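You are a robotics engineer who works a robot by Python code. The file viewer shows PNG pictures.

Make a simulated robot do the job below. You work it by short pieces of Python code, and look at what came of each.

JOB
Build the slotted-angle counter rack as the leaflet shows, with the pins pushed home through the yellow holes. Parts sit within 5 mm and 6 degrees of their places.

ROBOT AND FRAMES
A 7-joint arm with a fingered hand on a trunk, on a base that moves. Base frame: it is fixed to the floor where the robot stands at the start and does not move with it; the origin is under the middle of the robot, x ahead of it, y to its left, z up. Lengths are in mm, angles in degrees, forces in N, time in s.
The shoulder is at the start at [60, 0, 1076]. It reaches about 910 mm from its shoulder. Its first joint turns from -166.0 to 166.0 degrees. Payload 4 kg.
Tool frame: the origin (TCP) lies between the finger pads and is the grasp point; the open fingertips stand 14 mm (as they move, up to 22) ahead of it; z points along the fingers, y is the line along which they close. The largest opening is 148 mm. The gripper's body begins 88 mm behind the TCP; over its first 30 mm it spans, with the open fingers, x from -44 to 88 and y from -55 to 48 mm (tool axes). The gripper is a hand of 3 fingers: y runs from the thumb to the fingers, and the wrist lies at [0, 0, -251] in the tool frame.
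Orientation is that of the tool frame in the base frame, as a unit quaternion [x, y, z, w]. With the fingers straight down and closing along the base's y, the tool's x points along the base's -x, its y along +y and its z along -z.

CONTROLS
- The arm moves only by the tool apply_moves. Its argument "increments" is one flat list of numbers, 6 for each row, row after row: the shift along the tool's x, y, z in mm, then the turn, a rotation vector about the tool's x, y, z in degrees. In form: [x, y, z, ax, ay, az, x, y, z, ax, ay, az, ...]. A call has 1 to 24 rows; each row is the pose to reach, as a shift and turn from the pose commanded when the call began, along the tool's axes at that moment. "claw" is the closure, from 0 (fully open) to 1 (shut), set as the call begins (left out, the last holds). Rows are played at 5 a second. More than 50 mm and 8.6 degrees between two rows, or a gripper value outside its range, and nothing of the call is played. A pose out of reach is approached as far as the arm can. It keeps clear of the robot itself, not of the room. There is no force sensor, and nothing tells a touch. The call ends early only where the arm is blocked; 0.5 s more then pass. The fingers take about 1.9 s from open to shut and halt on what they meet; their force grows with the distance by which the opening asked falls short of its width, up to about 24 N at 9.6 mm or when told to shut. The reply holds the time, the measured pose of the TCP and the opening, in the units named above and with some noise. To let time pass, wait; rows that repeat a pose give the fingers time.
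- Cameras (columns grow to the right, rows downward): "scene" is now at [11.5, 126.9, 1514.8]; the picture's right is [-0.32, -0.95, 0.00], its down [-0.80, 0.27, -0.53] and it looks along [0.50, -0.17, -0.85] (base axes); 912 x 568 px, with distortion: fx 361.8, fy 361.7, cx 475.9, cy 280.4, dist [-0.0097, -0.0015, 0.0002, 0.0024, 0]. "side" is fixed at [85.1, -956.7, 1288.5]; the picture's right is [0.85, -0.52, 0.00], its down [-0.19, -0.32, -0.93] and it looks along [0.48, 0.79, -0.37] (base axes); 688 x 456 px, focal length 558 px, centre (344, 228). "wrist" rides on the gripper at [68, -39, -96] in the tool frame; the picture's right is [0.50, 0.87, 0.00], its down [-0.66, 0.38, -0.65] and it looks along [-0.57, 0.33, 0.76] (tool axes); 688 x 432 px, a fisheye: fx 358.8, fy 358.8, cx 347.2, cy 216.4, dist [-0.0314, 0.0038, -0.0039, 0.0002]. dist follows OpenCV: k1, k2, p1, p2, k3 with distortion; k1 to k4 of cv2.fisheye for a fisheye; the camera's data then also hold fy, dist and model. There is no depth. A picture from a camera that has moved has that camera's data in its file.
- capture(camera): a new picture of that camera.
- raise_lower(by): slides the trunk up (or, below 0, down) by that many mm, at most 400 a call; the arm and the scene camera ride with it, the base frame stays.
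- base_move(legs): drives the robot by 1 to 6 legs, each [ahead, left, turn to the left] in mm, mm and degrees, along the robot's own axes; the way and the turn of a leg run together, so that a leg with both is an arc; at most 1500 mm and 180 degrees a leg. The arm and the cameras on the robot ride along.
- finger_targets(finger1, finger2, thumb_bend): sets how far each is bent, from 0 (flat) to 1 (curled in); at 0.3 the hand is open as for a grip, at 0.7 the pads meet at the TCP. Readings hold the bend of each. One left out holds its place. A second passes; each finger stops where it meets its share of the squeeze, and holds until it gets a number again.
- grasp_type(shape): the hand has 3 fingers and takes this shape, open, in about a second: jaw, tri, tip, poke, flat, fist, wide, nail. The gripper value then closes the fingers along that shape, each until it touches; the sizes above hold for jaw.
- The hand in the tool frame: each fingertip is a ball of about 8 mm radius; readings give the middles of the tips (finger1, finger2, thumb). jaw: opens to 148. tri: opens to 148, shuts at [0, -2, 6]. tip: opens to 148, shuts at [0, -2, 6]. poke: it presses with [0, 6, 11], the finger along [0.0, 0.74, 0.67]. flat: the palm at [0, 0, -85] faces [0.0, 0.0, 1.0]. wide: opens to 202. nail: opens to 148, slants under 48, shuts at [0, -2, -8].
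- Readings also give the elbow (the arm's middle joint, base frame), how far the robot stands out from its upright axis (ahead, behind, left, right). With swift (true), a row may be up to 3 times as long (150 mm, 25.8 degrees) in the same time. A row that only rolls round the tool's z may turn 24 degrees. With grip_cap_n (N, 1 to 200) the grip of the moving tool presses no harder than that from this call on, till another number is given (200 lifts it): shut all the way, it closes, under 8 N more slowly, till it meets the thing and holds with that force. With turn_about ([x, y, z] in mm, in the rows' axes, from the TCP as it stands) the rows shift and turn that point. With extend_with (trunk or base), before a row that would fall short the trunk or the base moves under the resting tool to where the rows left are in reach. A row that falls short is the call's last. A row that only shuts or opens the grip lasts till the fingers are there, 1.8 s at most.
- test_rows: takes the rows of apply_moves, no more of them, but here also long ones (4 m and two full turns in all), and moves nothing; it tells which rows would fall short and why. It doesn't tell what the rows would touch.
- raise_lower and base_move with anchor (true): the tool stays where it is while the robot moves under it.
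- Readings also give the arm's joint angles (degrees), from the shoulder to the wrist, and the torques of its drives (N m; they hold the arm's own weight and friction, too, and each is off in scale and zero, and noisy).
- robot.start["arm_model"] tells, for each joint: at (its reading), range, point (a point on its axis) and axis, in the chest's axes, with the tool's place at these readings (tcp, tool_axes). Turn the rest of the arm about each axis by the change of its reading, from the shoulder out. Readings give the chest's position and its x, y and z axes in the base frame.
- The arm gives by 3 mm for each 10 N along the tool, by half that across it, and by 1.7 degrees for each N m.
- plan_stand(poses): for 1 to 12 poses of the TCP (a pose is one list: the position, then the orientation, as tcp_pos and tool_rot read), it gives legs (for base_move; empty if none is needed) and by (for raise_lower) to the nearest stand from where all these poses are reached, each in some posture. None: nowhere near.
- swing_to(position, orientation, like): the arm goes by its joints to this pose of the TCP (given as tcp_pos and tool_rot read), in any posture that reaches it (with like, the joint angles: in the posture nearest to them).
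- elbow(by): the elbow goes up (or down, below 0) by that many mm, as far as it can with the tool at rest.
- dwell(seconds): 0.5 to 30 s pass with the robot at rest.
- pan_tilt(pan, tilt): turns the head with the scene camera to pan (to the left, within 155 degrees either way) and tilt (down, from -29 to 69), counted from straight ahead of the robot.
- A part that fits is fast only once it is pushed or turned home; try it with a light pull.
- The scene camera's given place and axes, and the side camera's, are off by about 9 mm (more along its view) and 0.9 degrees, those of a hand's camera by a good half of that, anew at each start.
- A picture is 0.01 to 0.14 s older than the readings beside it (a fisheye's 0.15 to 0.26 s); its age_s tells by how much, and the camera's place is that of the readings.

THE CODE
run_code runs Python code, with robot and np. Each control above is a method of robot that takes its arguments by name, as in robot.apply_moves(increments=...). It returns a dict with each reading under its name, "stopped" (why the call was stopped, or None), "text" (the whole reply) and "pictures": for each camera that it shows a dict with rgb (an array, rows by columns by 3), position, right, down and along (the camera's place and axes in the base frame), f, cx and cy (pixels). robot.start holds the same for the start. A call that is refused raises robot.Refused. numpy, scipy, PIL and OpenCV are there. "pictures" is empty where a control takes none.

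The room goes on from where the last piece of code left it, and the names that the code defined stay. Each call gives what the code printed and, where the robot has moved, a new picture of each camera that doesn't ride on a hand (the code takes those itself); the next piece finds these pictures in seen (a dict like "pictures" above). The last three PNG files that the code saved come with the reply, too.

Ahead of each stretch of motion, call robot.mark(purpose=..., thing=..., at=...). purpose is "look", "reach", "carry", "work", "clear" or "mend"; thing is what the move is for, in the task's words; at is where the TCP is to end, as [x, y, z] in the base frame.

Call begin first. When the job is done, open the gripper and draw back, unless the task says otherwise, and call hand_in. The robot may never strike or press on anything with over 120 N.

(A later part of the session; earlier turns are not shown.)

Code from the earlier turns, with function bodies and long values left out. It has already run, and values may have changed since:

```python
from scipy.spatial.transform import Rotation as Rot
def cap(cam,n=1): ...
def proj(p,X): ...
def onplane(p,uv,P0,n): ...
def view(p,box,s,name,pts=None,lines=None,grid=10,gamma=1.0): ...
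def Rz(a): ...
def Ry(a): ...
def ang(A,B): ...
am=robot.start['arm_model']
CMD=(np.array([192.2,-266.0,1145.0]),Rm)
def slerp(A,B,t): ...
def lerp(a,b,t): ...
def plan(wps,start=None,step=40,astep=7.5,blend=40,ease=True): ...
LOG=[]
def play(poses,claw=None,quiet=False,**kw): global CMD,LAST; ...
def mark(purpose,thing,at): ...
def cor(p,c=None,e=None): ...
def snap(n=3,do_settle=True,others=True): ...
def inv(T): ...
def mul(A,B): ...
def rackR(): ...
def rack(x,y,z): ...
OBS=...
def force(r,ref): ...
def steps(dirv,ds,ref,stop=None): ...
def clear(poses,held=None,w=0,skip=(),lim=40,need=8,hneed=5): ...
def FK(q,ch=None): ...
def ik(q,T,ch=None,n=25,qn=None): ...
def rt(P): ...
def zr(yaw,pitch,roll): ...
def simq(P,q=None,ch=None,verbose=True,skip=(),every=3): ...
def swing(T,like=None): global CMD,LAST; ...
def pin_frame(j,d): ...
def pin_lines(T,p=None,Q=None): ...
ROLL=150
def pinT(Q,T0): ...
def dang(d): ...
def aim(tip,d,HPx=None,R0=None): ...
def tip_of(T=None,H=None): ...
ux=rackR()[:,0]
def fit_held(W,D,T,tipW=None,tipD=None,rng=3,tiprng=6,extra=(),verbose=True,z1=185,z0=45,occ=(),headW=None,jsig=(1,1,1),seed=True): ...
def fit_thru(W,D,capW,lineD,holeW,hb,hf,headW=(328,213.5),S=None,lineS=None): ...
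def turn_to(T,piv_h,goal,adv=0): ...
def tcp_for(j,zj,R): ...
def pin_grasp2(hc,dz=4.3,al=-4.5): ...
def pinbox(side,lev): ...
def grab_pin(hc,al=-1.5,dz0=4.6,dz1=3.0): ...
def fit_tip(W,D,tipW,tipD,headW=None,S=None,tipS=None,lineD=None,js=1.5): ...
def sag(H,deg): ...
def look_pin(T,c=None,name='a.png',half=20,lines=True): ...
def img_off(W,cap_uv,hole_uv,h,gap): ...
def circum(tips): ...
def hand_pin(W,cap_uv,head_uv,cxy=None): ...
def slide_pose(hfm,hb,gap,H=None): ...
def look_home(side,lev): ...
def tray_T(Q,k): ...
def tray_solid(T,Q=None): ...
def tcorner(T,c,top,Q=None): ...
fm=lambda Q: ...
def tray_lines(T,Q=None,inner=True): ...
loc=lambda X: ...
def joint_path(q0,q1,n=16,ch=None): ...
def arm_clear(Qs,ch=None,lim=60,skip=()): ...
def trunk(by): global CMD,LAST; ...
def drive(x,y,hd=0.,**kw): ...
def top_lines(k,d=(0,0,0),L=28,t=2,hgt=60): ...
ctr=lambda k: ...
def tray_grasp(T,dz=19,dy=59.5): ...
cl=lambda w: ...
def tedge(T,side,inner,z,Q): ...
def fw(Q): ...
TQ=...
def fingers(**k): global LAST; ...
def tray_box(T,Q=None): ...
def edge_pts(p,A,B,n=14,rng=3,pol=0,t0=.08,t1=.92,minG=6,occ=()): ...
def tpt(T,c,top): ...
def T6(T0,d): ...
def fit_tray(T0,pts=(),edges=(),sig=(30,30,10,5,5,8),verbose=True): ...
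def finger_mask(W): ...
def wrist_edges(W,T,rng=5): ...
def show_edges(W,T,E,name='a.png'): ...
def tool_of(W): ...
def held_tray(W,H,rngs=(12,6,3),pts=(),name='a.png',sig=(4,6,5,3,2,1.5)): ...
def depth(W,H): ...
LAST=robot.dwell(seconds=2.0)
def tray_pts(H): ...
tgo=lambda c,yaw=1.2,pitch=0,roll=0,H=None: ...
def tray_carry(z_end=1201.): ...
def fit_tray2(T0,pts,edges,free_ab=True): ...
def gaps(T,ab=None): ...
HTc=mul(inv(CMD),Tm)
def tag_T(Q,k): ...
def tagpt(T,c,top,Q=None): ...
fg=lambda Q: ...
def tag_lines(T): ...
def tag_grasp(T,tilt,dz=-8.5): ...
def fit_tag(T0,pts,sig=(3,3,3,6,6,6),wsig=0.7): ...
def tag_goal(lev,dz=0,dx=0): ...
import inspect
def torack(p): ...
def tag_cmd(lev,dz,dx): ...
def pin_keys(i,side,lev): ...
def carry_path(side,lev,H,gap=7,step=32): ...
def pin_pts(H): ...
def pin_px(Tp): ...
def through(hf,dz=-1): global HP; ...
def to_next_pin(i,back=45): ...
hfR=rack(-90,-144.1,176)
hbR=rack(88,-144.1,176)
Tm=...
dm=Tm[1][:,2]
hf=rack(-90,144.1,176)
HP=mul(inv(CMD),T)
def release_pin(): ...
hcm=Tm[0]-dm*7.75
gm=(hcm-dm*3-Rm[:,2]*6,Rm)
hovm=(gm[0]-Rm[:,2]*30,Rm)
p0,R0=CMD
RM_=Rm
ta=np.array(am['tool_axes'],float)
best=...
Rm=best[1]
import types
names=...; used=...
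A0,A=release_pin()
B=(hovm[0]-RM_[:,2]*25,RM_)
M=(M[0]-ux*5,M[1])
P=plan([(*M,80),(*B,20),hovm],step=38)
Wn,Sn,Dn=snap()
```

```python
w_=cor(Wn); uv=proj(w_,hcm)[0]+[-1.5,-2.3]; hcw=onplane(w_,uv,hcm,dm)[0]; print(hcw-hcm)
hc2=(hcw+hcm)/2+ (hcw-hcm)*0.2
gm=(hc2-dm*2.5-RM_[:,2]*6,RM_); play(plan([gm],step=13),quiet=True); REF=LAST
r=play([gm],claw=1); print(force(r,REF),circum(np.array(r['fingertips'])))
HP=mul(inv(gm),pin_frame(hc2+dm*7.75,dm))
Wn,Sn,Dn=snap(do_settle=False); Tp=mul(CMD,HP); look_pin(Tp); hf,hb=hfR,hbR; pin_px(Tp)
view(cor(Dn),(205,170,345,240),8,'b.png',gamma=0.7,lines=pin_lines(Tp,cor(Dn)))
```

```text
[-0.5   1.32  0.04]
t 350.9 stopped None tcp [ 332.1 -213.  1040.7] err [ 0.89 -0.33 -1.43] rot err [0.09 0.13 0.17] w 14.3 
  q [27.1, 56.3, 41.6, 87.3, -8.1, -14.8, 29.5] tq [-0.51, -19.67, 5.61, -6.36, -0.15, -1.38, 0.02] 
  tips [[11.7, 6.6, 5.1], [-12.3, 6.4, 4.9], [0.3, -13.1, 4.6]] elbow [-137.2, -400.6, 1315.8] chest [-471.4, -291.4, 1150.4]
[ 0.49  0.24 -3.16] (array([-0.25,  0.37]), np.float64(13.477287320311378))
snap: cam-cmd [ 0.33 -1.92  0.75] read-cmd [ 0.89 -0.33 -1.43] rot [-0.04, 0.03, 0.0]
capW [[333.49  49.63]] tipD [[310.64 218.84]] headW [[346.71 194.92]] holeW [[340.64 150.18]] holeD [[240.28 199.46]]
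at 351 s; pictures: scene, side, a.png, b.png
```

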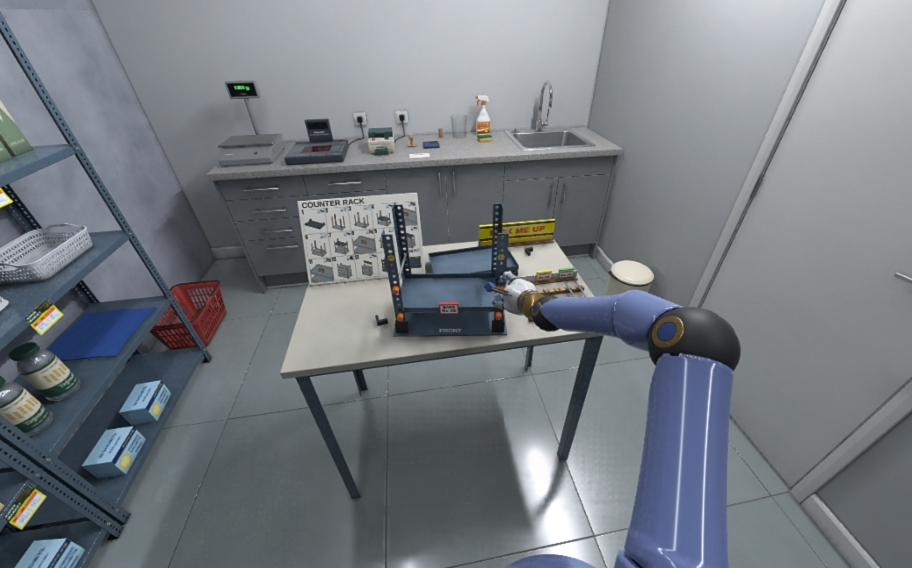

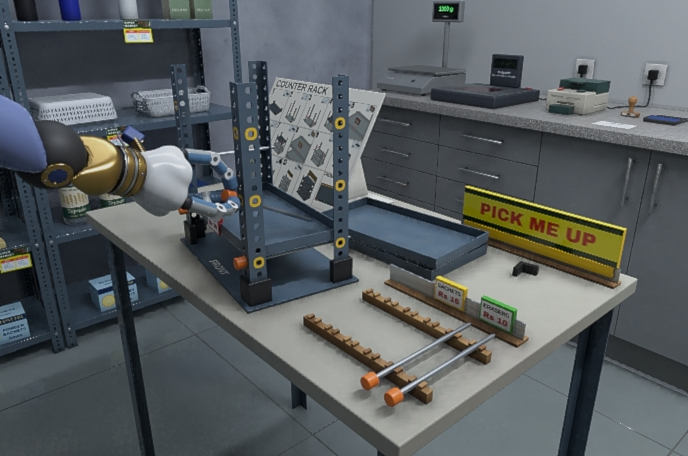

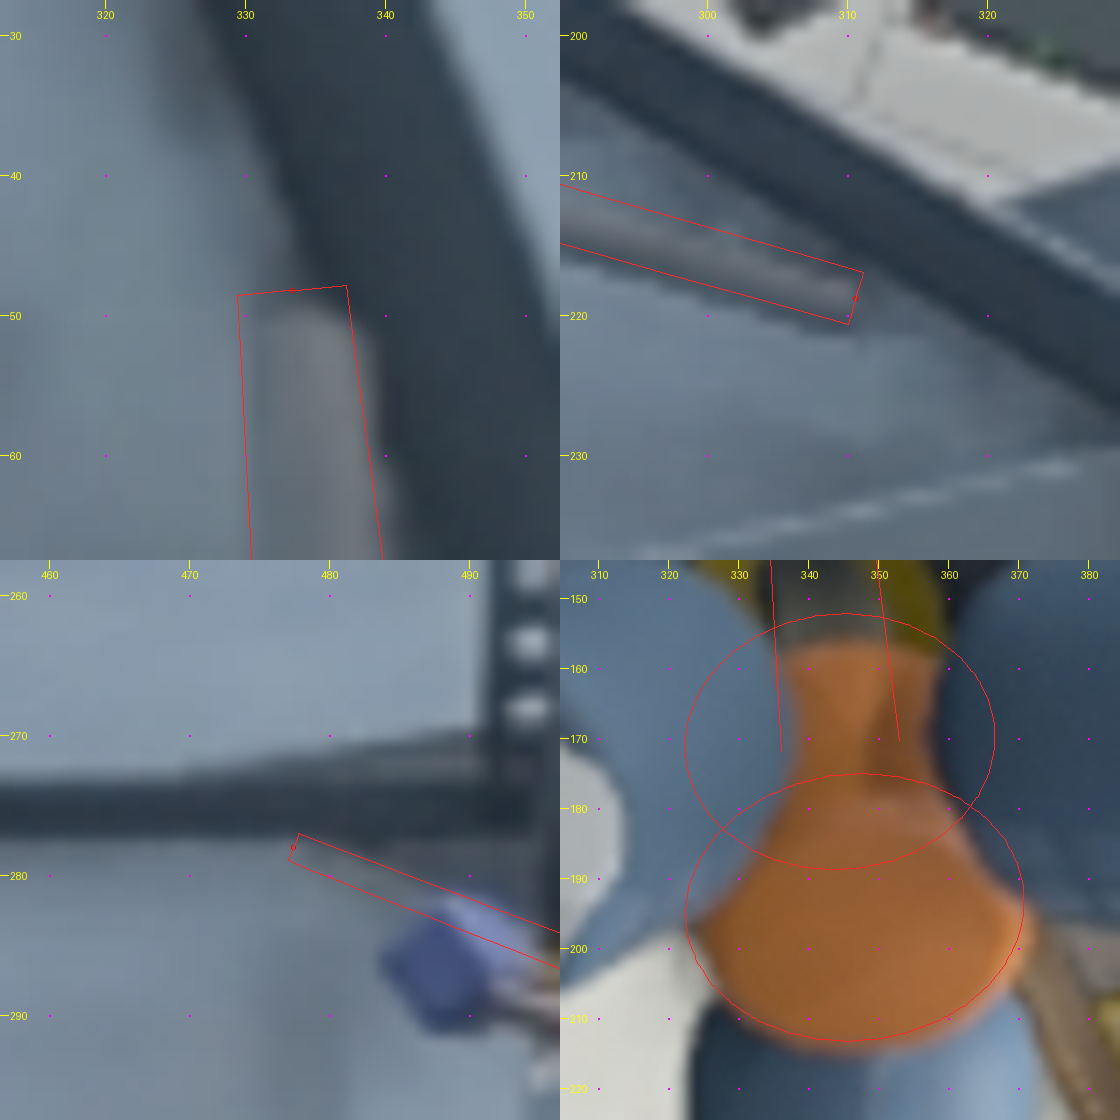

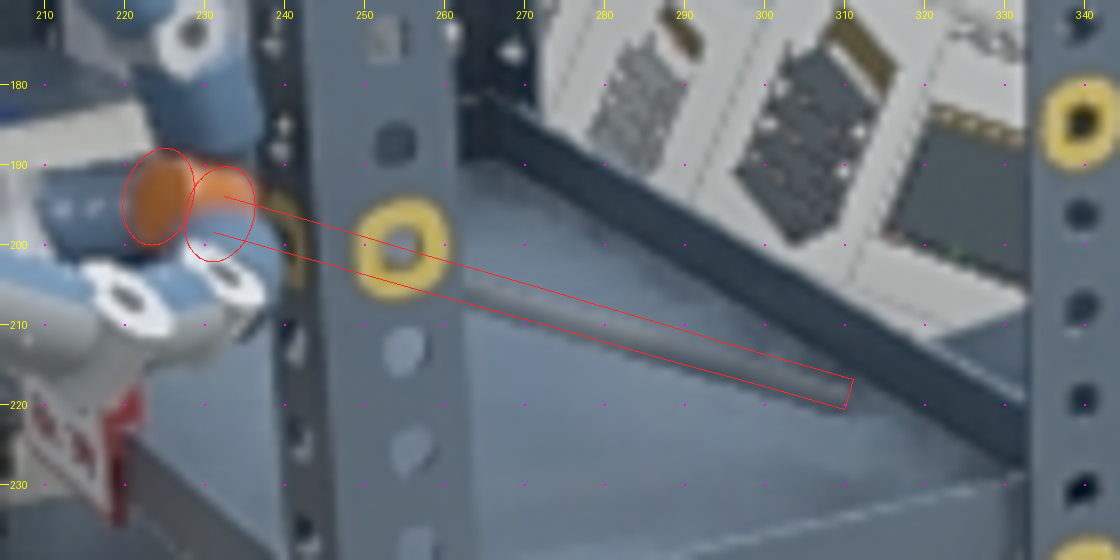

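```python
Tp=mul(CMD,HP); d1=Tp[1][:,2]; s0=((hf+ux*1.5-Tp[0])@ux)/(d1@ux); piv0=Tp[0]+d1*s0; piv1=hf+ux*1.5+[0,0,-0.2]; print(s0,piv0-piv1)
d2=(hb+[0,0,0.5]-piv1); d2/=np.linalg.norm(d2); P=[]
y1,p1=dang(d1); y2,p2=dang(d2)
for t in [0.05,0.14,0.26,0.4,0.54,0.68,0.8,0.9,0.97,1.0]:
    dd=Rz(y1+(y2-y1)*t)@Ry(-(p1+(p2-p1)*t))@np.array([1.,0,0]); s=s0+(26-s0)*min(1,max(0,t-0.05)/0.6); pv=piv0+(piv1-piv0)*t
    P.append(aim(pv+dd*(194.5-s),dd))
clear(P,w=15,skip=('pin1R',),need=2); simq(P,every=3)
mark('mend','pin',P[-1][0]); r=play(P); print(circum(np.array(r['fingertips'])))
Wn,Sn,Dn=snap(); Tp=mul(CMD,HP); look_pin(Tp,c=hb,half=26,lines=False); pin_px(Tp); print('hbW',proj(cor(Wn),hb),'hbD',proj(cor(Dn),hb))
view(cor(Dn),(255,170,345,205),12,'b.png',gamma=0.8,lines=pin_lines(pin_frame(hf,ux),cor(Dn)))
```

```text
19.074010521684222 [-0.02  0.85  0.61]
10 rows; clearances {('postFR', 'hand'): (9, 0.0, 5)}
0 [ 27  56  41  89  -7 -18  30] err 0.0 elbow [-136. -400. 1316.]
3 [ 24  58  39  95  -4 -39  29] err 0.0 elbow [-126. -391. 1304.]
6 [ 20  65  38  96  -2 -60  27] err 0.0 elbow [-105. -374. 1269.]
9 [ 17  69  38  93  -2 -69  27] err 0.0 elbow [ -94. -360. 1245.]
forearm clearance {} max q4 96
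t 353.2 stopped None tcp [ 317.9 -202.4 1025.6] err [-0.65  0.35  0.09] rot err [-0.24  0.18  0.18] w 14.4 
  q [16.7, 68.8, 37.9, 92.9, -1.6, -69.0, 26.4] tq [-0.39, -17.82, 4.69, -4.26, -0.51, -0.93, -0.03] 
  tips [[11.7, 6.6, 5.1], [-12.3, 6.4, 4.9], [0.3, -13.1, 4.6]] elbow [-94.9, -360.2, 1245.8] chest [-471.8, -291.5, 1150.4]
(array([-0.25,  0.37]), np.float64(13.477287320311378))
snap: cam-cmd [-0.66 -0.27  0.8 ] read-cmd [-0.65  0.35 -0.01] rot [-0.22, 0.18, -0.05]
capW [[333.86  49.97]] tipD [[337.42 181.62]] headW [[346.83 195.68]] holeW [[342.44 141.61]] holeD [[240.28 199.46]]
hbW [[333.06  46.71]] hbD [[341.55 181.15]]
at 354 s; pictures: scene, side, a.png, b.png
```

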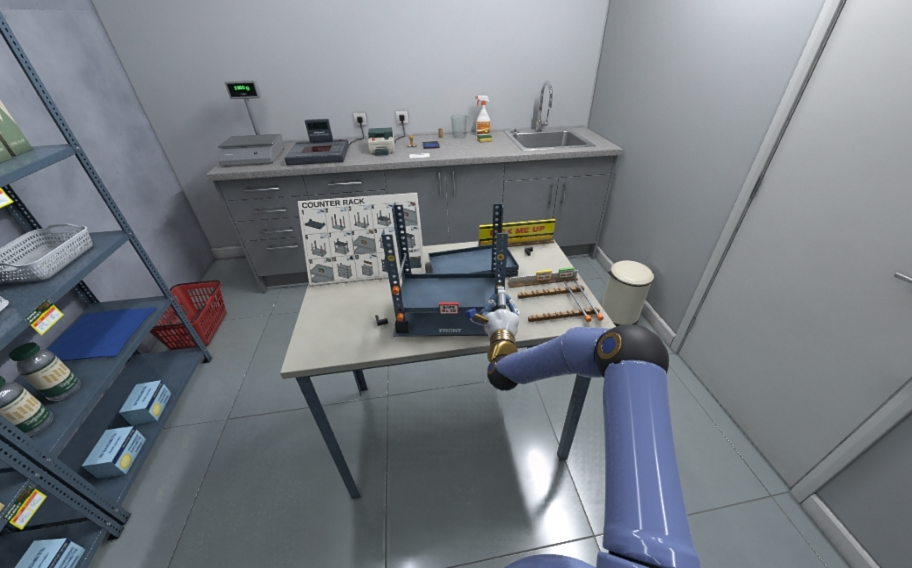

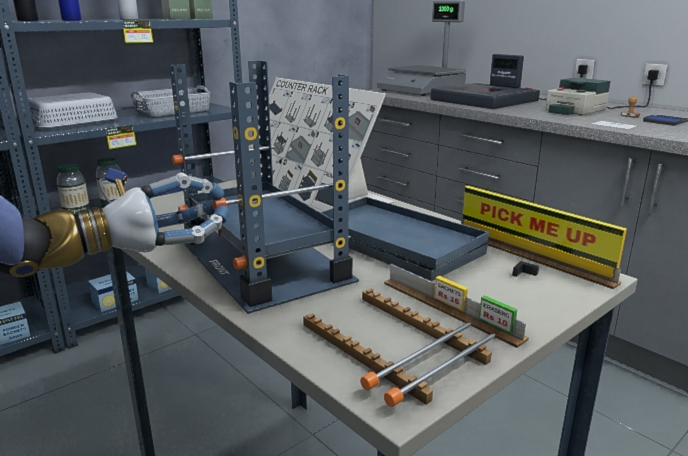

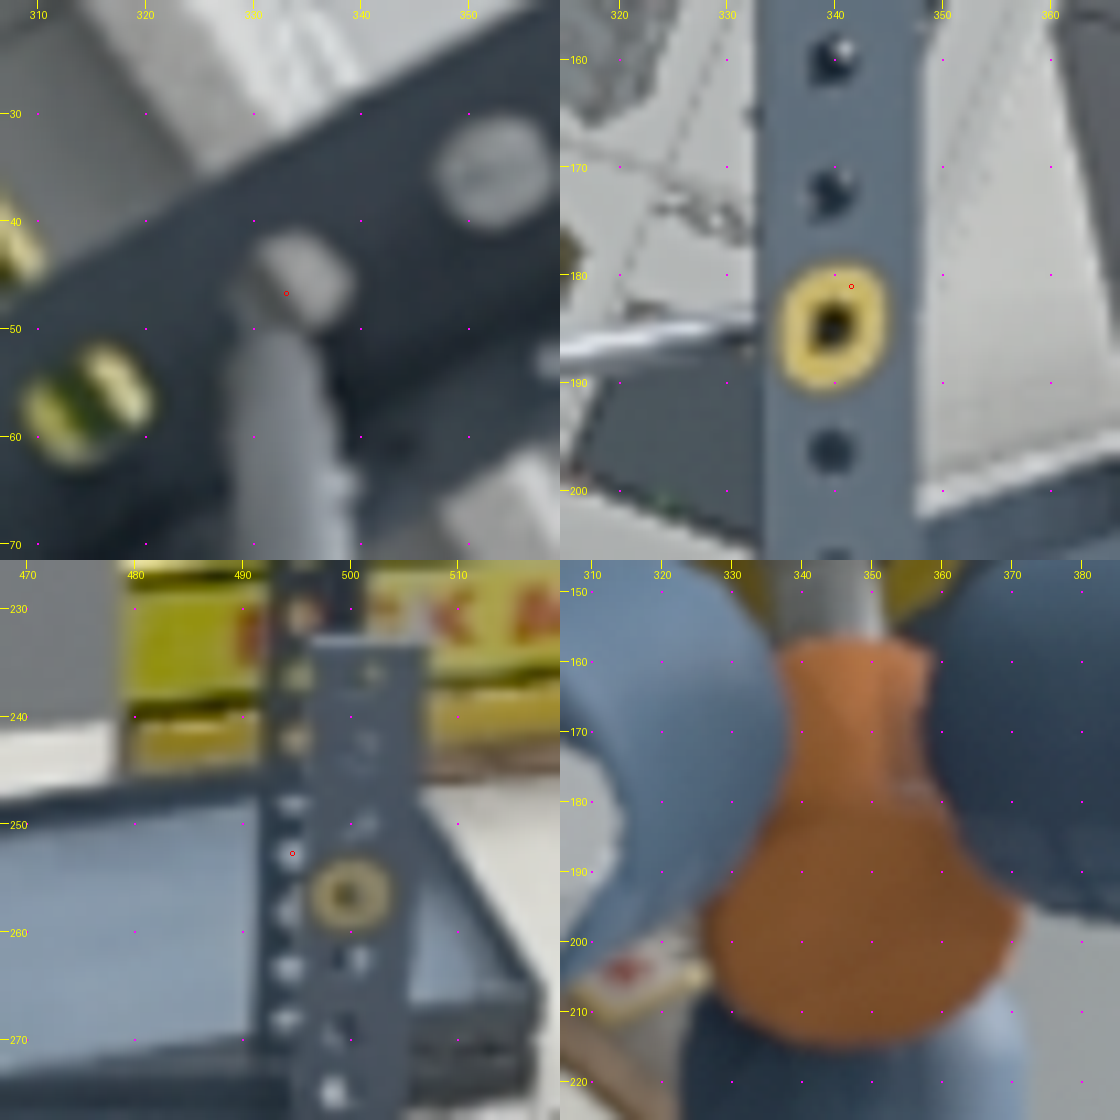

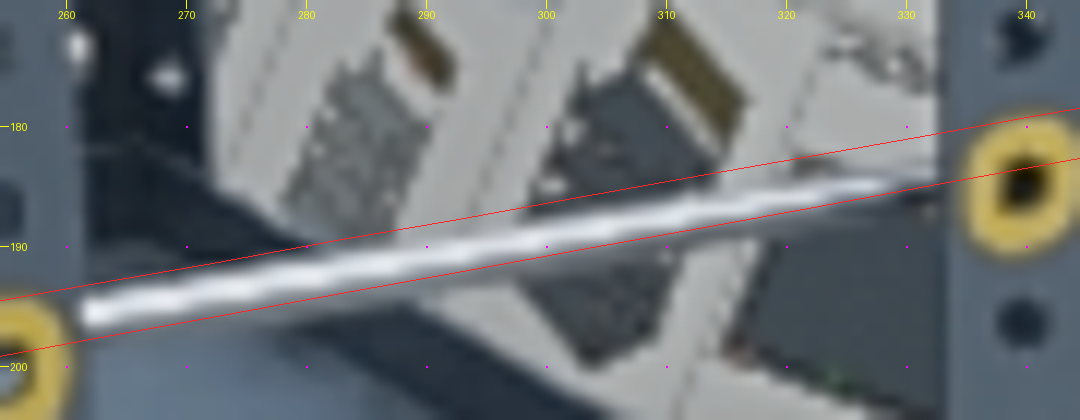

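```python
T=fit_tip(Wn,Dn,(332.2,54.2),None,(347.5,197.5),lineD=[(262,196),(300,190.1),(327,185.9)],js=1.5)
tip=T[0]+T[1][:,2]*194.5; print('tip-hb',tip-hb,'at front hole',T[0]+T[1][:,2]*((hf-T[0])@ux)-hf)
HP=mul(inv(CMD),T); gap=-(tip-hb)@ux
off=img_off(Wn,(332.2,54.2),(333.4,46.2),hb,gap); print(off,gap)
G=turn_to(T,hf,tip-off+[0,0,0.8],adv=gap-3.5); print(G[0]-CMD[0],ang(G[1],CMD[1]))
REF=LAST; r=play([lerp(CMD,G,0.5),G]); print(force(r,REF))
Wn,Sn,Dn=snap(); Tp=mul(CMD,HP); look_pin(Tp,c=hb,half=18,lines=False); pin_px(Tp); print('hbW',proj(cor(Wn),hb),'hbD',proj(cor(Dn),hb))
view(cor(Dn),(255,170,345,205),12,'b.png',gamma=0.8,lines=pin_lines(pin_frame(hf,ux),cor(Dn)))
```

```text
n 12 rms 0.33
   j [-0.04, 0.27, -0.97] +- [0.43, 0.74, 1.05]
   a [-0.94, 0.63] +- [0.21, 0.27]
  res [-0.8, -0.1, 0.4, 0.0, -0.0, 0.1, -0.3]
pin junction [ 333.83 -202.89 1025.8 ] dir [0.57, -0.71] tip [ 528.3  -200.97 1023.4 ] in hand [-0.38 -0.25 15.28]
tip-hb [-8.94 -2.61 -2.74] at front hole [ 0.01 -0.55 -0.66]
[ 0.06 -2.65 -3.23] 8.992875631802072
[ 5.51 -0.5  -0.91] 1.6350499138015677
t 354.4 stopped None tcp [ 324.3 -202.4 1025. ] err [0.24 0.84 0.4 ] rot err [-0.06  0.23  0.05] w 14.4 
  q [16.5, 70.0, 37.3, 90.9, -4.1, -68.7, 27.7] tq [-0.24, -18.05, 4.54, -3.81, -0.63, -0.96, 0.04] 
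  tips [[11.7, 6.6, 5.1], [-12.3, 6.4, 4.9], [0.3, -13.1, 4.6]] elbow [-93.7, -359.0, 1238.6] chest [-471.7, -291.5, 1150.4]
[ 1.11  0.14 -0.38]
snap: cam-cmd [-0.87 -0.18  0.23] read-cmd [0.14 0.84 0.4 ] rot [-0.16, 0.25, 0.07]
capW [[332.69  54.5 ]] tipD [[339.67 180.65]] headW [[347.93 197.72]] holeW [[343.46 147.87]] holeD [[240.28 199.46]]
hbW [[331.27  53.24]] hbD [[341.55 181.15]]
at 355 s; pictures: scene, side, a.png, b.png
```

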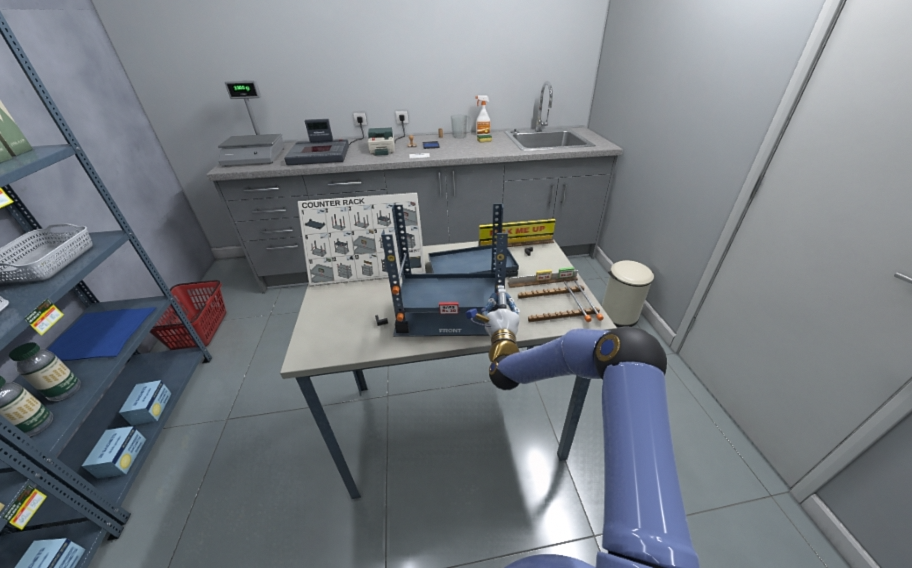

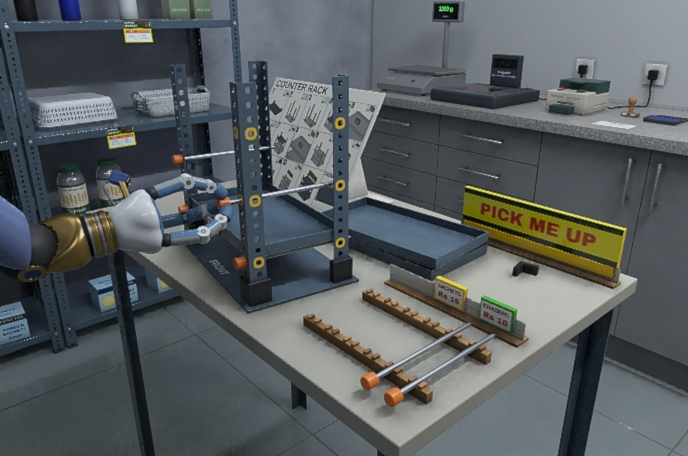

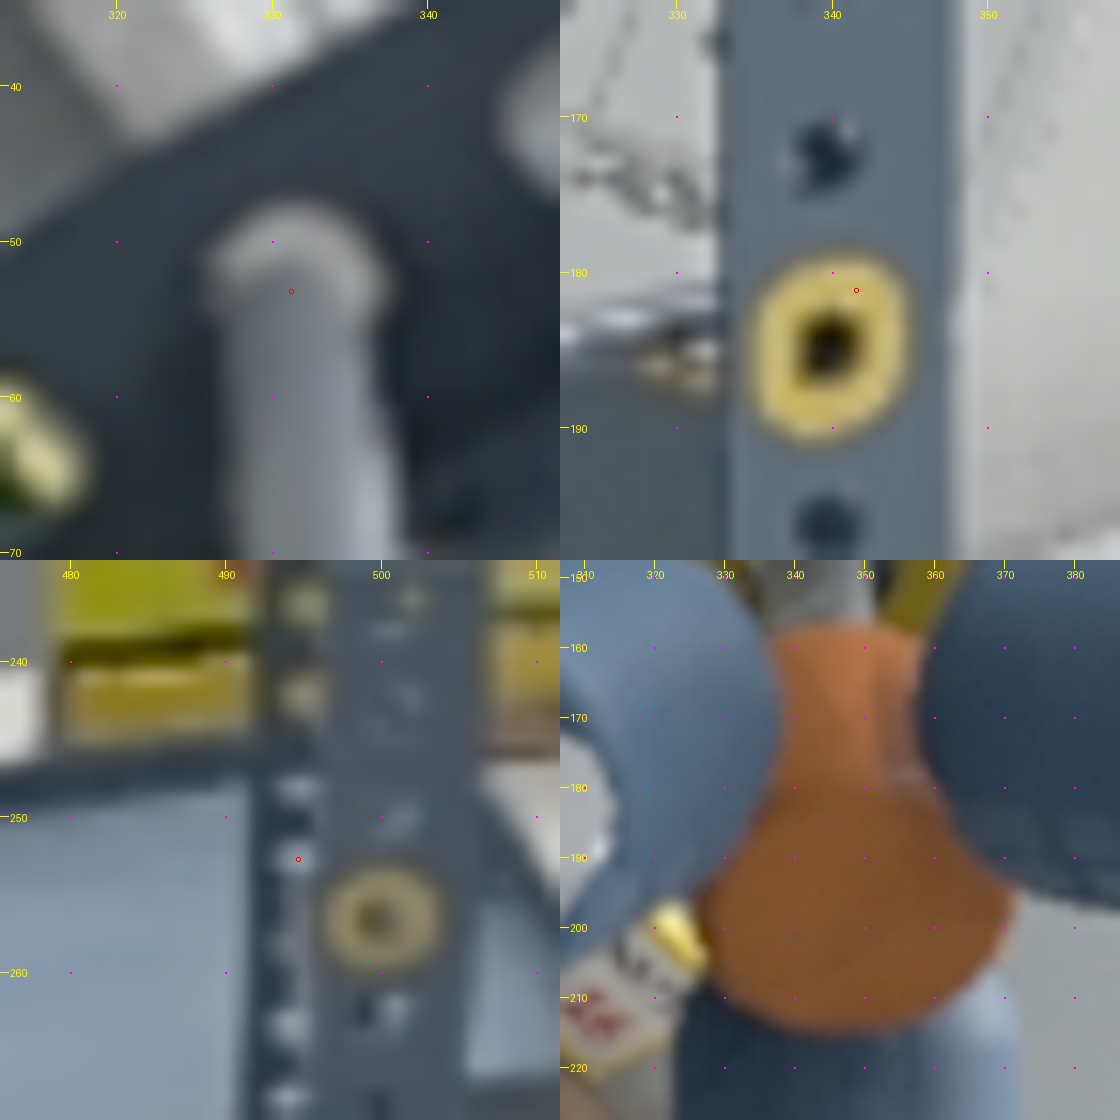

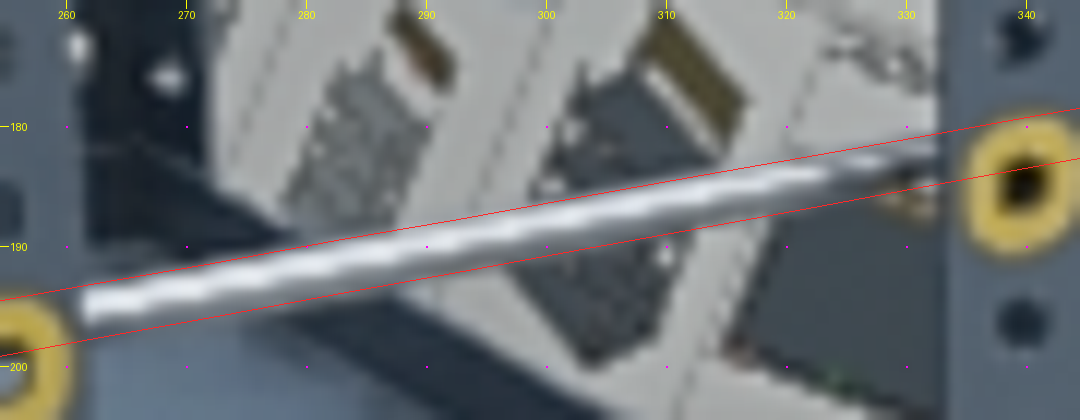

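```python
REF=LAST; print('to go',(hf-mul(CMD,HP)[0])@ux)
steps(ux,[5,10,16,19.5,21],REF,stop=3)
Wn,Sn,Dn=snap(do_settle=False); look_home(-1,1)
```

```text
to go 19.975319653142087
cmd 5.0 moved 5.4 F [-0.61  0.37  1.02] t 355.6
cmd 10.0 moved 10.1 F [-0.56  0.7  -0.42] t 356.2
cmd 16.0 moved 16.4 F [-1.22  0.13  0.47] t 356.7
cmd 19.5 moved 20.0 F [-1.11  0.42  0.78] t 357.3
cmd 21.0 moved 20.9 F [-2.24  0.41  1.34] t 357.8
snap: cam-cmd [-1.58 -0.75  0.47] read-cmd [-0.05  0.    0.4 ] rot [-0.15, 0.1, -0.02]
at 358 s; pictures: scene, side, a.png
```

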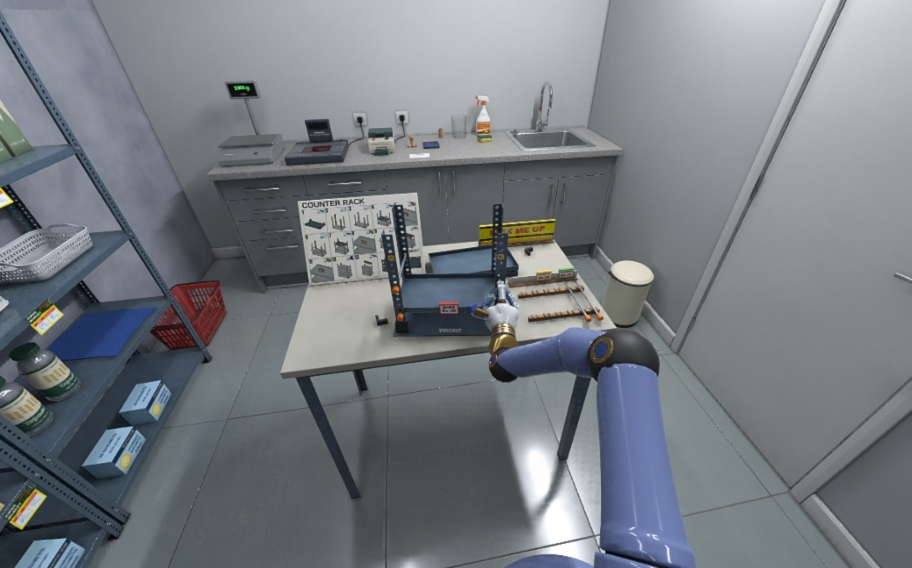

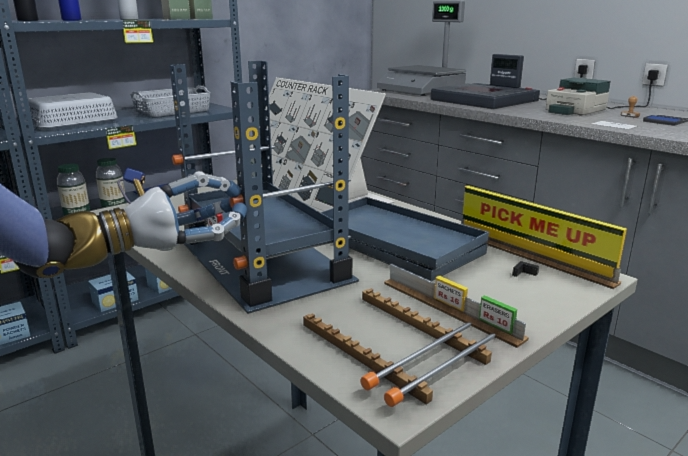

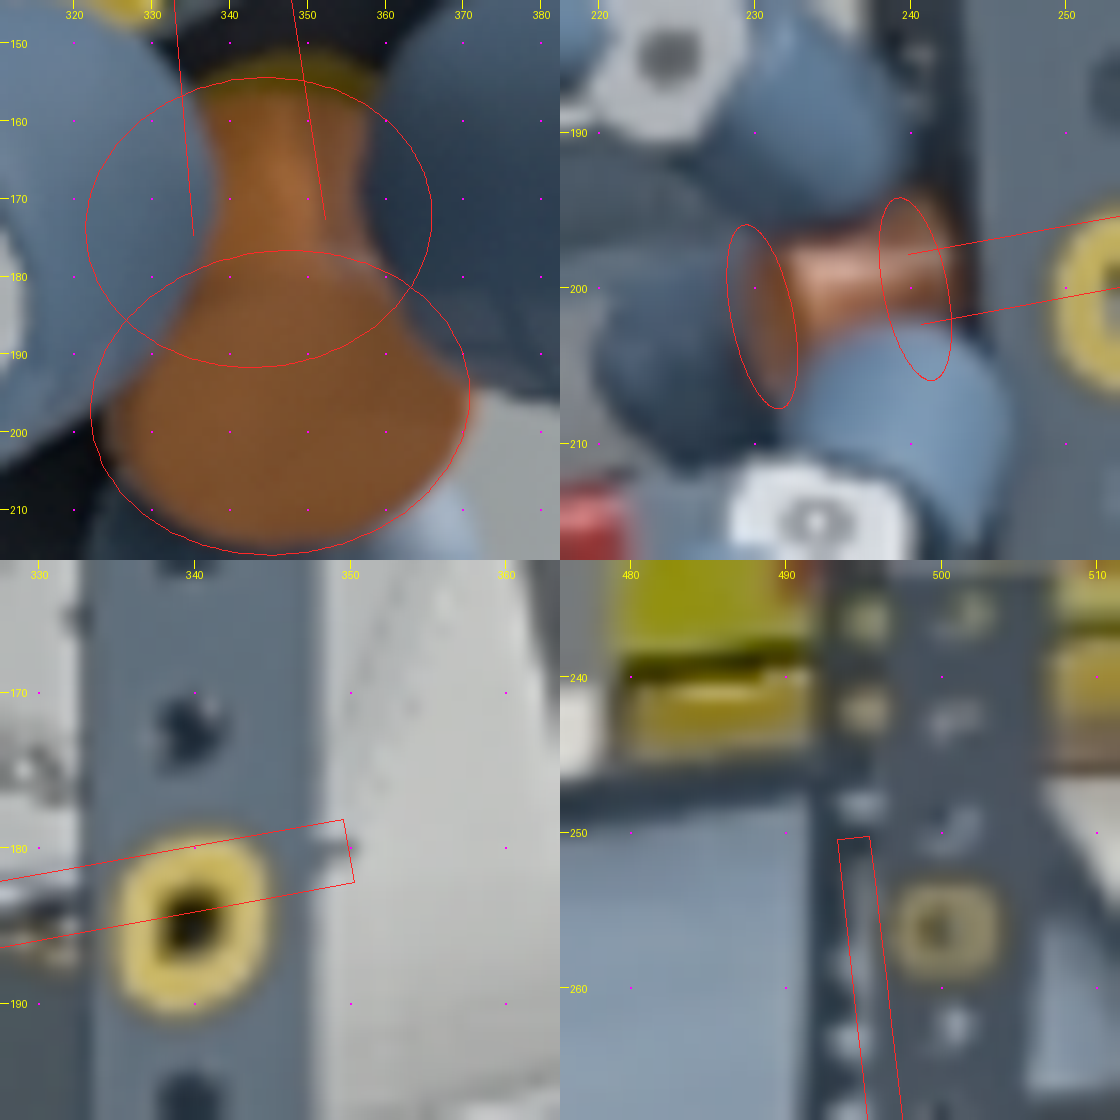

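```python
OBS['pin1R']=(rack(-1,-144.1,175),rackR(),np.array([105.,9,9]))
mark('clear','pin',CMD[0]-ux*90)
A0,A=release_pin()
play([A0]+plan([(A[0]-ux*50+[0,0,0],A[1])],start=A0,step=30),quiet=True)
Wn,Sn,Dn=snap(do_settle=False)
L=pin_lines(pin_frame(hfR+[0,0,-1],ux),cor(Dn))+pin_lines(pin_frame(rack(-90,144.1,175),ux),cor(Dn))
view(cor(Dn),(165,130,365,280),6,'c.png',gamma=0.7,lines=L)
print(TQ,HTc)
```

```text
open 38.9 shift [ 0.   -0.14 -0.98]
snap: cam-cmd [-0.57 -0.09  0.79] read-cmd [0.63 0.93 0.38] rot [-0.09, 0.1, 0.1]
{'ab': array([ 85.8 , 156.23]), 'H': np.float64(21.64156402382788), 't0': array([ 710.1 , -120.53,   12.85]), 't1': array([ 709.88, -120.58,   15.15]), 't2': array([ 708.24, -122.76,   11.59]), 'tw': np.float64(1.8292549541177494), 'fl': np.float64(4.512820033670241), 'e': array([-0.37, -0.7 , -0.73, -0.19,  0.23,  0.05]), 'Hw': 18.8} (array([-1.26, 47.55, 20.11]), array([[ 1.  , -0.01,  0.01],
       [-0.01, -1.  ,  0.08],
       [ 0.01, -0.08, -1.  ]]))
at 361 s; pictures: scene, side, c.png
```

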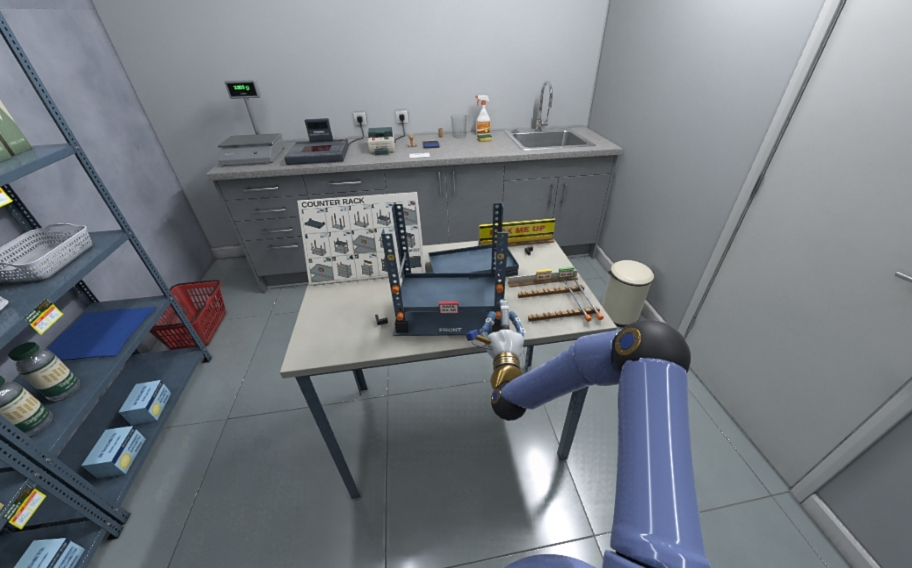

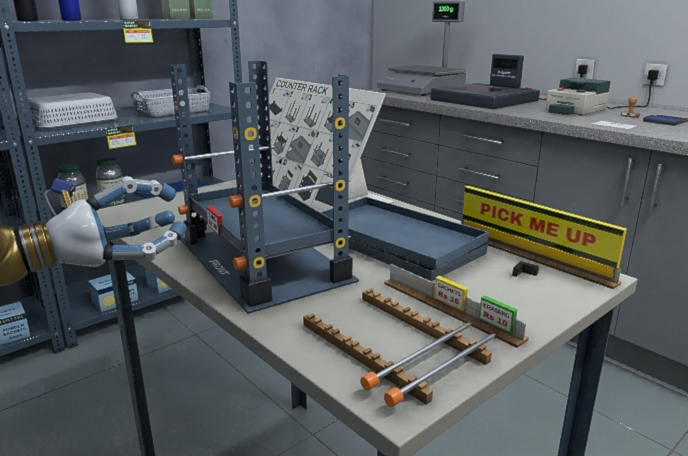

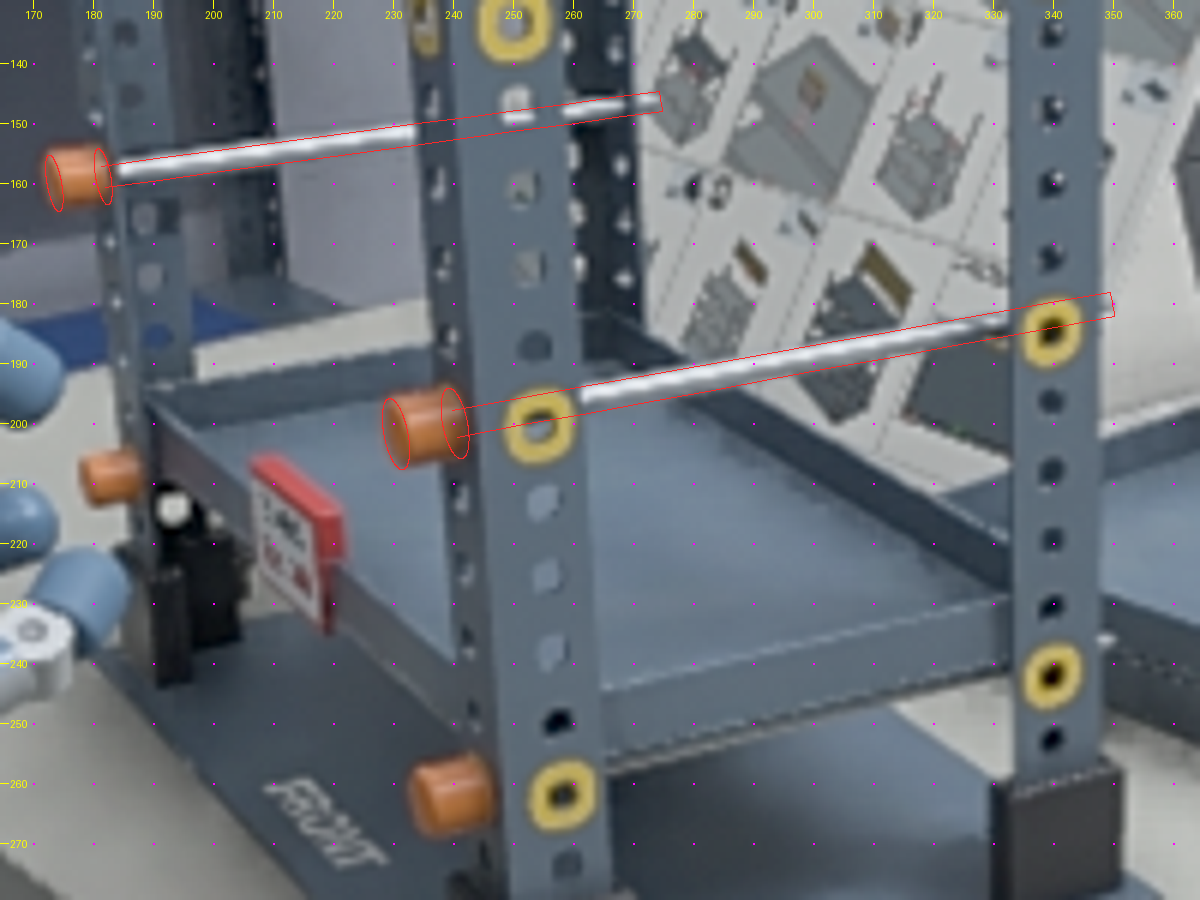

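```python
for i in range(115,145):
    c,r=LOG[i]; print(i,r['clock'],np.round(c[0],1),np.round(np.array(r['tcp_pos'])-c[0],1),np.round(Rot.from_matrix(c[1]@zr(0,0,180).T).as_euler('ZYX',degrees=True),1),r['gripper_width'],np.round(np.array(r['fingertips']),0).tolist())
T1=tray_T(TQ,1); g=tray_grasp(T1,15.7,55.5); print(g[0])
b=np.array(LAST['robot x, y, heading']); sw=(np.array([b[0]+450,b[1]+40,1262.]),zr(6,0,180))
q1,e=ik([-8,5,0,90,0,85,90],sw); print(q1,e)
Pj,Qj=joint_path(np.array(LAST['joint angles']),q1); print([np.round(p[0]).astype(int).tolist() for p in Pj]); clear(Pj,w=153); arm_clear(Qj)
```

```text
115 194.9 [251.3  84.1 938.6] [-0.8 -0.5 -0.4] [ 90.2 -60.  -87.7] 30.0 [[21.0, 12.0, 6.0], [-21.0, 12.0, 7.0], [-0.0, -23.0, 6.0]]
116 198.3 [ -27.6 -222.  1187. ] [ 0.4 -0.2  0.6] [1.2 0.  0. ] 30.0 [[21.0, 12.0, 6.0], [-21.0, 12.0, 7.0], [-0.0, -23.0, 6.0]]
117 199.8 [ -27.6 -222.  1187. ] [-0.3 -0.1 75.5] [1.2 0.  0. ] 30.0 [[21.0, 12.0, 6.0], [-21.0, 12.0, 7.0], [-0.0, -23.0, 6.0]]
118 205.2 [ -27.6 -222.  1262. ] [479.9 207.3  -0.2] [1.2 0.  0. ] 200.7 [[93.0, 54.0, -11.0], [-97.0, 55.0, -12.0], [0.0, -110.0, -14.0]]
119 209.5 [696.7 -63.5 962.2] [-0.9 -0.5  0.9] [11.8  0.   0. ] 146.7 [[72.0, 41.0, 6.0], [-71.0, 41.0, 6.0], [-0.0, -82.0, 6.0]]
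120 211.3 [696.4 -65.2 919.9] [ 1.3 -0.   0.9] [11.6  0.   0. ] 146.7 [[72.0, 41.0, 6.0], [-71.0, 41.0, 6.0], [-0.0, -82.0, 6.0]]
121 212.2 [696.4 -65.2 913.9] [0.3 0.9 0.2] [11.6  0.   0. ] 146.7 [[72.0, 41.0, 6.0], [-71.0, 41.0, 6.0], [-0.0, -82.0, 6.0]]
122 212.7 [696.4 -65.2 912.4] [ 0.4 -0.2 -0.2] [11.6  0.   0. ] 152.0 [[75.0, 44.0, 3.0], [-75.0, 44.0, 4.0], [0.0, -88.0, 3.0]]
123 213.9 [696.4 -65.2 909.4] [ 0.2 -1.3  2.4] [11.6  0.   0. ] 160.8 [[75.0, 44.0, 3.0], [-76.0, 43.0, 3.0], [0.0, -89.0, 2.0]]
124 215.0 [696.4 -65.2 909.4] [-0.1 -0.4 -0.2] [11.6  0.   0. ] 177.4 [[75.0, 45.0, 0.0], [-76.0, 45.0, 1.0], [0.0, -89.0, -2.0]]
125 216.3 [696.4 -65.2 921.4] [-0.   1.6 -1.5] [11.6  0.   0. ] 158.0 [[74.0, 45.0, 4.0], [-75.0, 44.0, 5.0], [-0.0, -93.0, -1.0]]
126 220.4 [696.4 -65.2 921.4] [0.6 0.1 0.7] [11.6  0.   0. ] 172.6 [[97.0, 56.0, -13.0], [-98.0, 56.0, -14.0], [0.0, -106.0, -8.0]]
127 222.0 [677.7 -50.5 934.2] [-1.  -0.1  0.4] [14.3  0.   0. ] 159.4 [[74.0, 43.0, 3.0], [-74.0, 44.0, 4.0], [0.0, -86.0, 4.0]]
128 223.2 [677.7 -50.5 913.2] [-1.3 -0.5  1.2] [14.3  0.   0. ] 149.6 [[72.0, 42.0, 4.0], [-73.0, 42.0, 4.0], [-0.0, -84.0, 4.0]]
129 223.6 [677.7 -50.5 909.2] [0.2 0.  1.2] [14.3  0.   0. ] 149.6 [[72.0, 42.0, 4.0], [-73.0, 42.0, 4.0], [-0.0, -84.0, 4.0]]
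130 224.8 [677.7 -50.5 907. ] [0.1 0.6 0.7] [14.3  0.   0. ] 166.4 [[75.0, 45.0, 1.0], [-76.0, 44.0, 1.0], [-0.0, -91.0, -1.0]]
131 226.5 [679.7 -59.5 929. ] [-1.2 -0.8  0.5] [14.3  0.   0. ] 160.8 [[74.0, 47.0, 4.0], [-74.0, 47.0, 4.0], [-0.0, -94.0, -2.0]]
132 232.1 [679.7 -67.5 955. ] [-1.   0.2 -1.1] [11.3  0.   0. ] 158.4 [[74.0, 43.0, 5.0], [-74.0, 43.0, 6.0], [-0.0, -96.0, -3.0]]
133 244.3 [ 445.6   -9.5 1219.4] [-1.4  0.  -0.4] [ 0.2 -0.7 -3.6] 158.4 [[74.0, 43.0, 5.0], [-74.0, 43.0, 6.0], [-0.0, -96.0, -3.0]]
134 246.6 [ 446.7   -7.1 1215.2] [-0.6  0.5 -1.7] [ 0.9 -0.4 -4.8] 158.4 [[74.0, 43.0, 5.0], [-74.0, 43.0, 6.0], [-0.0, -96.0, -3.0]]
135 247.3 [ 446.7   -7.1 1211.2] [ 0.   1.5 -1.9] [ 0.9 -0.4 -4.8] 158.4 [[74.0, 43.0, 5.0], [-74.0, 43.0, 6.0], [-0.0, -96.0, -3.0]]
136 248.0 [ 446.7   -7.1 1207.2] [-0.4  1.1 -0.8] [ 0.9 -0.4 -4.8] 158.4 [[74.0, 43.0, 5.0], [-74.0, 43.0, 6.0], [-0.0, -96.0, -3.0]]
137 248.8 [ 446.7   -7.1 1201.2] [ 0.2 -0.3  0.7] [ 0.9 -0.4 -4.8] 158.4 [[74.0, 43.0, 5.0], [-74.0, 43.0, 6.0], [-0.0, -96.0, -3.0]]
138 249.5 [ 446.7   -7.1 1193.2] [-0.4 -0.1  1.5] [ 0.9 -0.4 -4.8] 158.4 [[74.0, 43.0, 5.0], [-74.0, 43.0, 6.0], [-0.0, -96.0, -3.0]]
139 256.0 [446.7  -7.1 950.7] [-1.   0.2 -1.2] [ 0.9 -0.4 -4.8] 158.4 [[74.0, 43.0, 5.0], [-74.0, 43.0, 6.0], [-0.0, -96.0, -3.0]]
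140 259.6 [446.7  -7.1 946.7] [-0.7 -0.4  0.2] [ 0.9 -0.4 -4.8] 158.4 [[74.0, 43.0, 5.0], [-74.0, 43.0, 6.0], [-0.0, -96.0, -3.0]]
141 260.3 [446.7  -7.1 943.7] [-0.2  1.2  1.8] [ 0.9 -0.4 -4.8] 158.7 [[74.0, 43.0, 5.0], [-74.0, 43.0, 6.0], [-0.0, -96.0, -3.0]]
142 264.1 [446.4  -7.3 949.8] [-1.  -1.1 -0.1] [1.2 0.  0. ] 142.5 [[61.0, 36.0, 9.0], [-61.0, 36.0, 9.0], [0.0, -78.0, 7.0]]
143 268.2 [ 612.1 -305.5  931.1] [ 0.3 -1.1 -0.4] [100.7 -10.    0. ] 34.3 [[22.0, 12.0, 5.0], [-20.0, 12.0, 6.0], [0.0, -25.0, 6.0]]
144 270.0 [ 611.9 -296.6  894. ] [ 0.2 -1.8 -0.4] [100.7 -10.    0. ] 34.3 [[22.0, 12.0, 5.0], [-20.0, 12.0, 6.0], [0.0, -25.0, 6.0]]
[695.38 -67.   887.49]
[-6.98  4.99 -0.96 85.8   0.09 89.21 90.4 ] 0.0024691442304330016
[[251, -206, 1023], [264, -187, 1018], [273, -172, 1015], [276, -162, 1013], [276, -156, 1014], [270, -155, 1018], [261, -158, 1026], [247, -164, 1039], [229, -173, 1055], [207, -183, 1076], [179, -194, 1100], [147, -205, 1128], [111, -217, 1159], [70, -228, 1192], [24, -238, 1226], [-25, -248, 1262]]
16 rows; clearances {}
arm clearance {}
at 361 s; pictures: none, as the robot has not moved
```

```python
mark('reach','tray',g[0]); swing(sw,like=q1); drive(14,-80,0.)
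hov=(g[0]+[0,0,45],g[1]); Rg=g[1]
P=plan([(np.array([600,-58,1235.]),slerp(CMD[1],Rg,0.3),70),(np.array([688,-66,1080.]),Rg,70),hov],step=42)
clear(P,w=153); Qs=simq(P+[g],every=4); arm_clear(Qs); rt(P+[g])
Sn,Dn=cap('scene',3),cap('side',3)
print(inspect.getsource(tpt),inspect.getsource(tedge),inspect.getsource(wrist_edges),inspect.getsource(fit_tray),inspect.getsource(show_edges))
```

```text
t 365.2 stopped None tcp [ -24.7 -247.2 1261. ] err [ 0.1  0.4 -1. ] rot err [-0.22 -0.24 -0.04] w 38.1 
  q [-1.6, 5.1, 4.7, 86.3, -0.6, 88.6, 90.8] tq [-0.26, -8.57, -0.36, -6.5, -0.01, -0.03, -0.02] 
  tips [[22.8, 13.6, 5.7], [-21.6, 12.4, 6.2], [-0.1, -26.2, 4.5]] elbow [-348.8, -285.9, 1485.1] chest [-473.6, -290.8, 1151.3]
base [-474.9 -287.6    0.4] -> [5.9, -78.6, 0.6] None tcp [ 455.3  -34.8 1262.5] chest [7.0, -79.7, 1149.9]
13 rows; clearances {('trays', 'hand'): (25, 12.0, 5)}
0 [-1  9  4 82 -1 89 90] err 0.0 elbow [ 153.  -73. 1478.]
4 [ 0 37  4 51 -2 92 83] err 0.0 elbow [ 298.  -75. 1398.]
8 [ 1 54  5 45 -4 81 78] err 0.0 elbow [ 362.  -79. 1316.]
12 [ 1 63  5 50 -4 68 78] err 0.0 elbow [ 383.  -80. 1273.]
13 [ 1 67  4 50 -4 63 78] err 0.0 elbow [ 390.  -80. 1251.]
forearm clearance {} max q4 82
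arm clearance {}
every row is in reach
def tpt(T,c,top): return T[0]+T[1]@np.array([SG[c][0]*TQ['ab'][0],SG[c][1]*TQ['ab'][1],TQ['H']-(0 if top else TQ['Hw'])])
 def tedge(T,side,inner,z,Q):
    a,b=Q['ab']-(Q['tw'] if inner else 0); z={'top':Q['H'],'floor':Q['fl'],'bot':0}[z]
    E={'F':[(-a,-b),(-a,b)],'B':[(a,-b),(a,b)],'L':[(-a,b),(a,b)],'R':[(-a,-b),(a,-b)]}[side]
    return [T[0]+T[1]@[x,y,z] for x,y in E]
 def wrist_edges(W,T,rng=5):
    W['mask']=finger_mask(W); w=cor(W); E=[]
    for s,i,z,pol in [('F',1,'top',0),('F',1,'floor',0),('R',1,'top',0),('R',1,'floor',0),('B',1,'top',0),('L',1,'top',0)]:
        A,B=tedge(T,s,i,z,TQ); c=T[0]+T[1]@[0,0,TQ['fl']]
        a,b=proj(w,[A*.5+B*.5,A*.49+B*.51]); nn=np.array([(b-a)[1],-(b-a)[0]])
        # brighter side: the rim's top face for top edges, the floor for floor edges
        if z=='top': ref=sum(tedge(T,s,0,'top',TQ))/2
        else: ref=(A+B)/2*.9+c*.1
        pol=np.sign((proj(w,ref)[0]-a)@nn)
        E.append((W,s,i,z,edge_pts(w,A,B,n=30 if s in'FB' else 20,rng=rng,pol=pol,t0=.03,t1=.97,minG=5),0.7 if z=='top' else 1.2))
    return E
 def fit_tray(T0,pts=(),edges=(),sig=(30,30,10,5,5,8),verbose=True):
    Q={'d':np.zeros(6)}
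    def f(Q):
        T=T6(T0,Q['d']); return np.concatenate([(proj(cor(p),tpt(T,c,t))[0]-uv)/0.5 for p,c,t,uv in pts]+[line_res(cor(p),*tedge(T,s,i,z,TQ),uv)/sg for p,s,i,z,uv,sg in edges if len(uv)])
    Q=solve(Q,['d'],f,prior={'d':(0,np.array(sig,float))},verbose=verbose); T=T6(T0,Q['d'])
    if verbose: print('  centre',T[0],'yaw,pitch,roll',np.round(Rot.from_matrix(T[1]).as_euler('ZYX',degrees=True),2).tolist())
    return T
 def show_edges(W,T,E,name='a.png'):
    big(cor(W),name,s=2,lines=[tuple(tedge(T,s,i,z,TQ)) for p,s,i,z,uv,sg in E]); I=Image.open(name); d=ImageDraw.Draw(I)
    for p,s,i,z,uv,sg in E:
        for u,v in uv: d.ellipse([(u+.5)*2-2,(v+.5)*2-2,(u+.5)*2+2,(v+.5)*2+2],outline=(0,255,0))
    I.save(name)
at 369 s; pictures: scene, side
```

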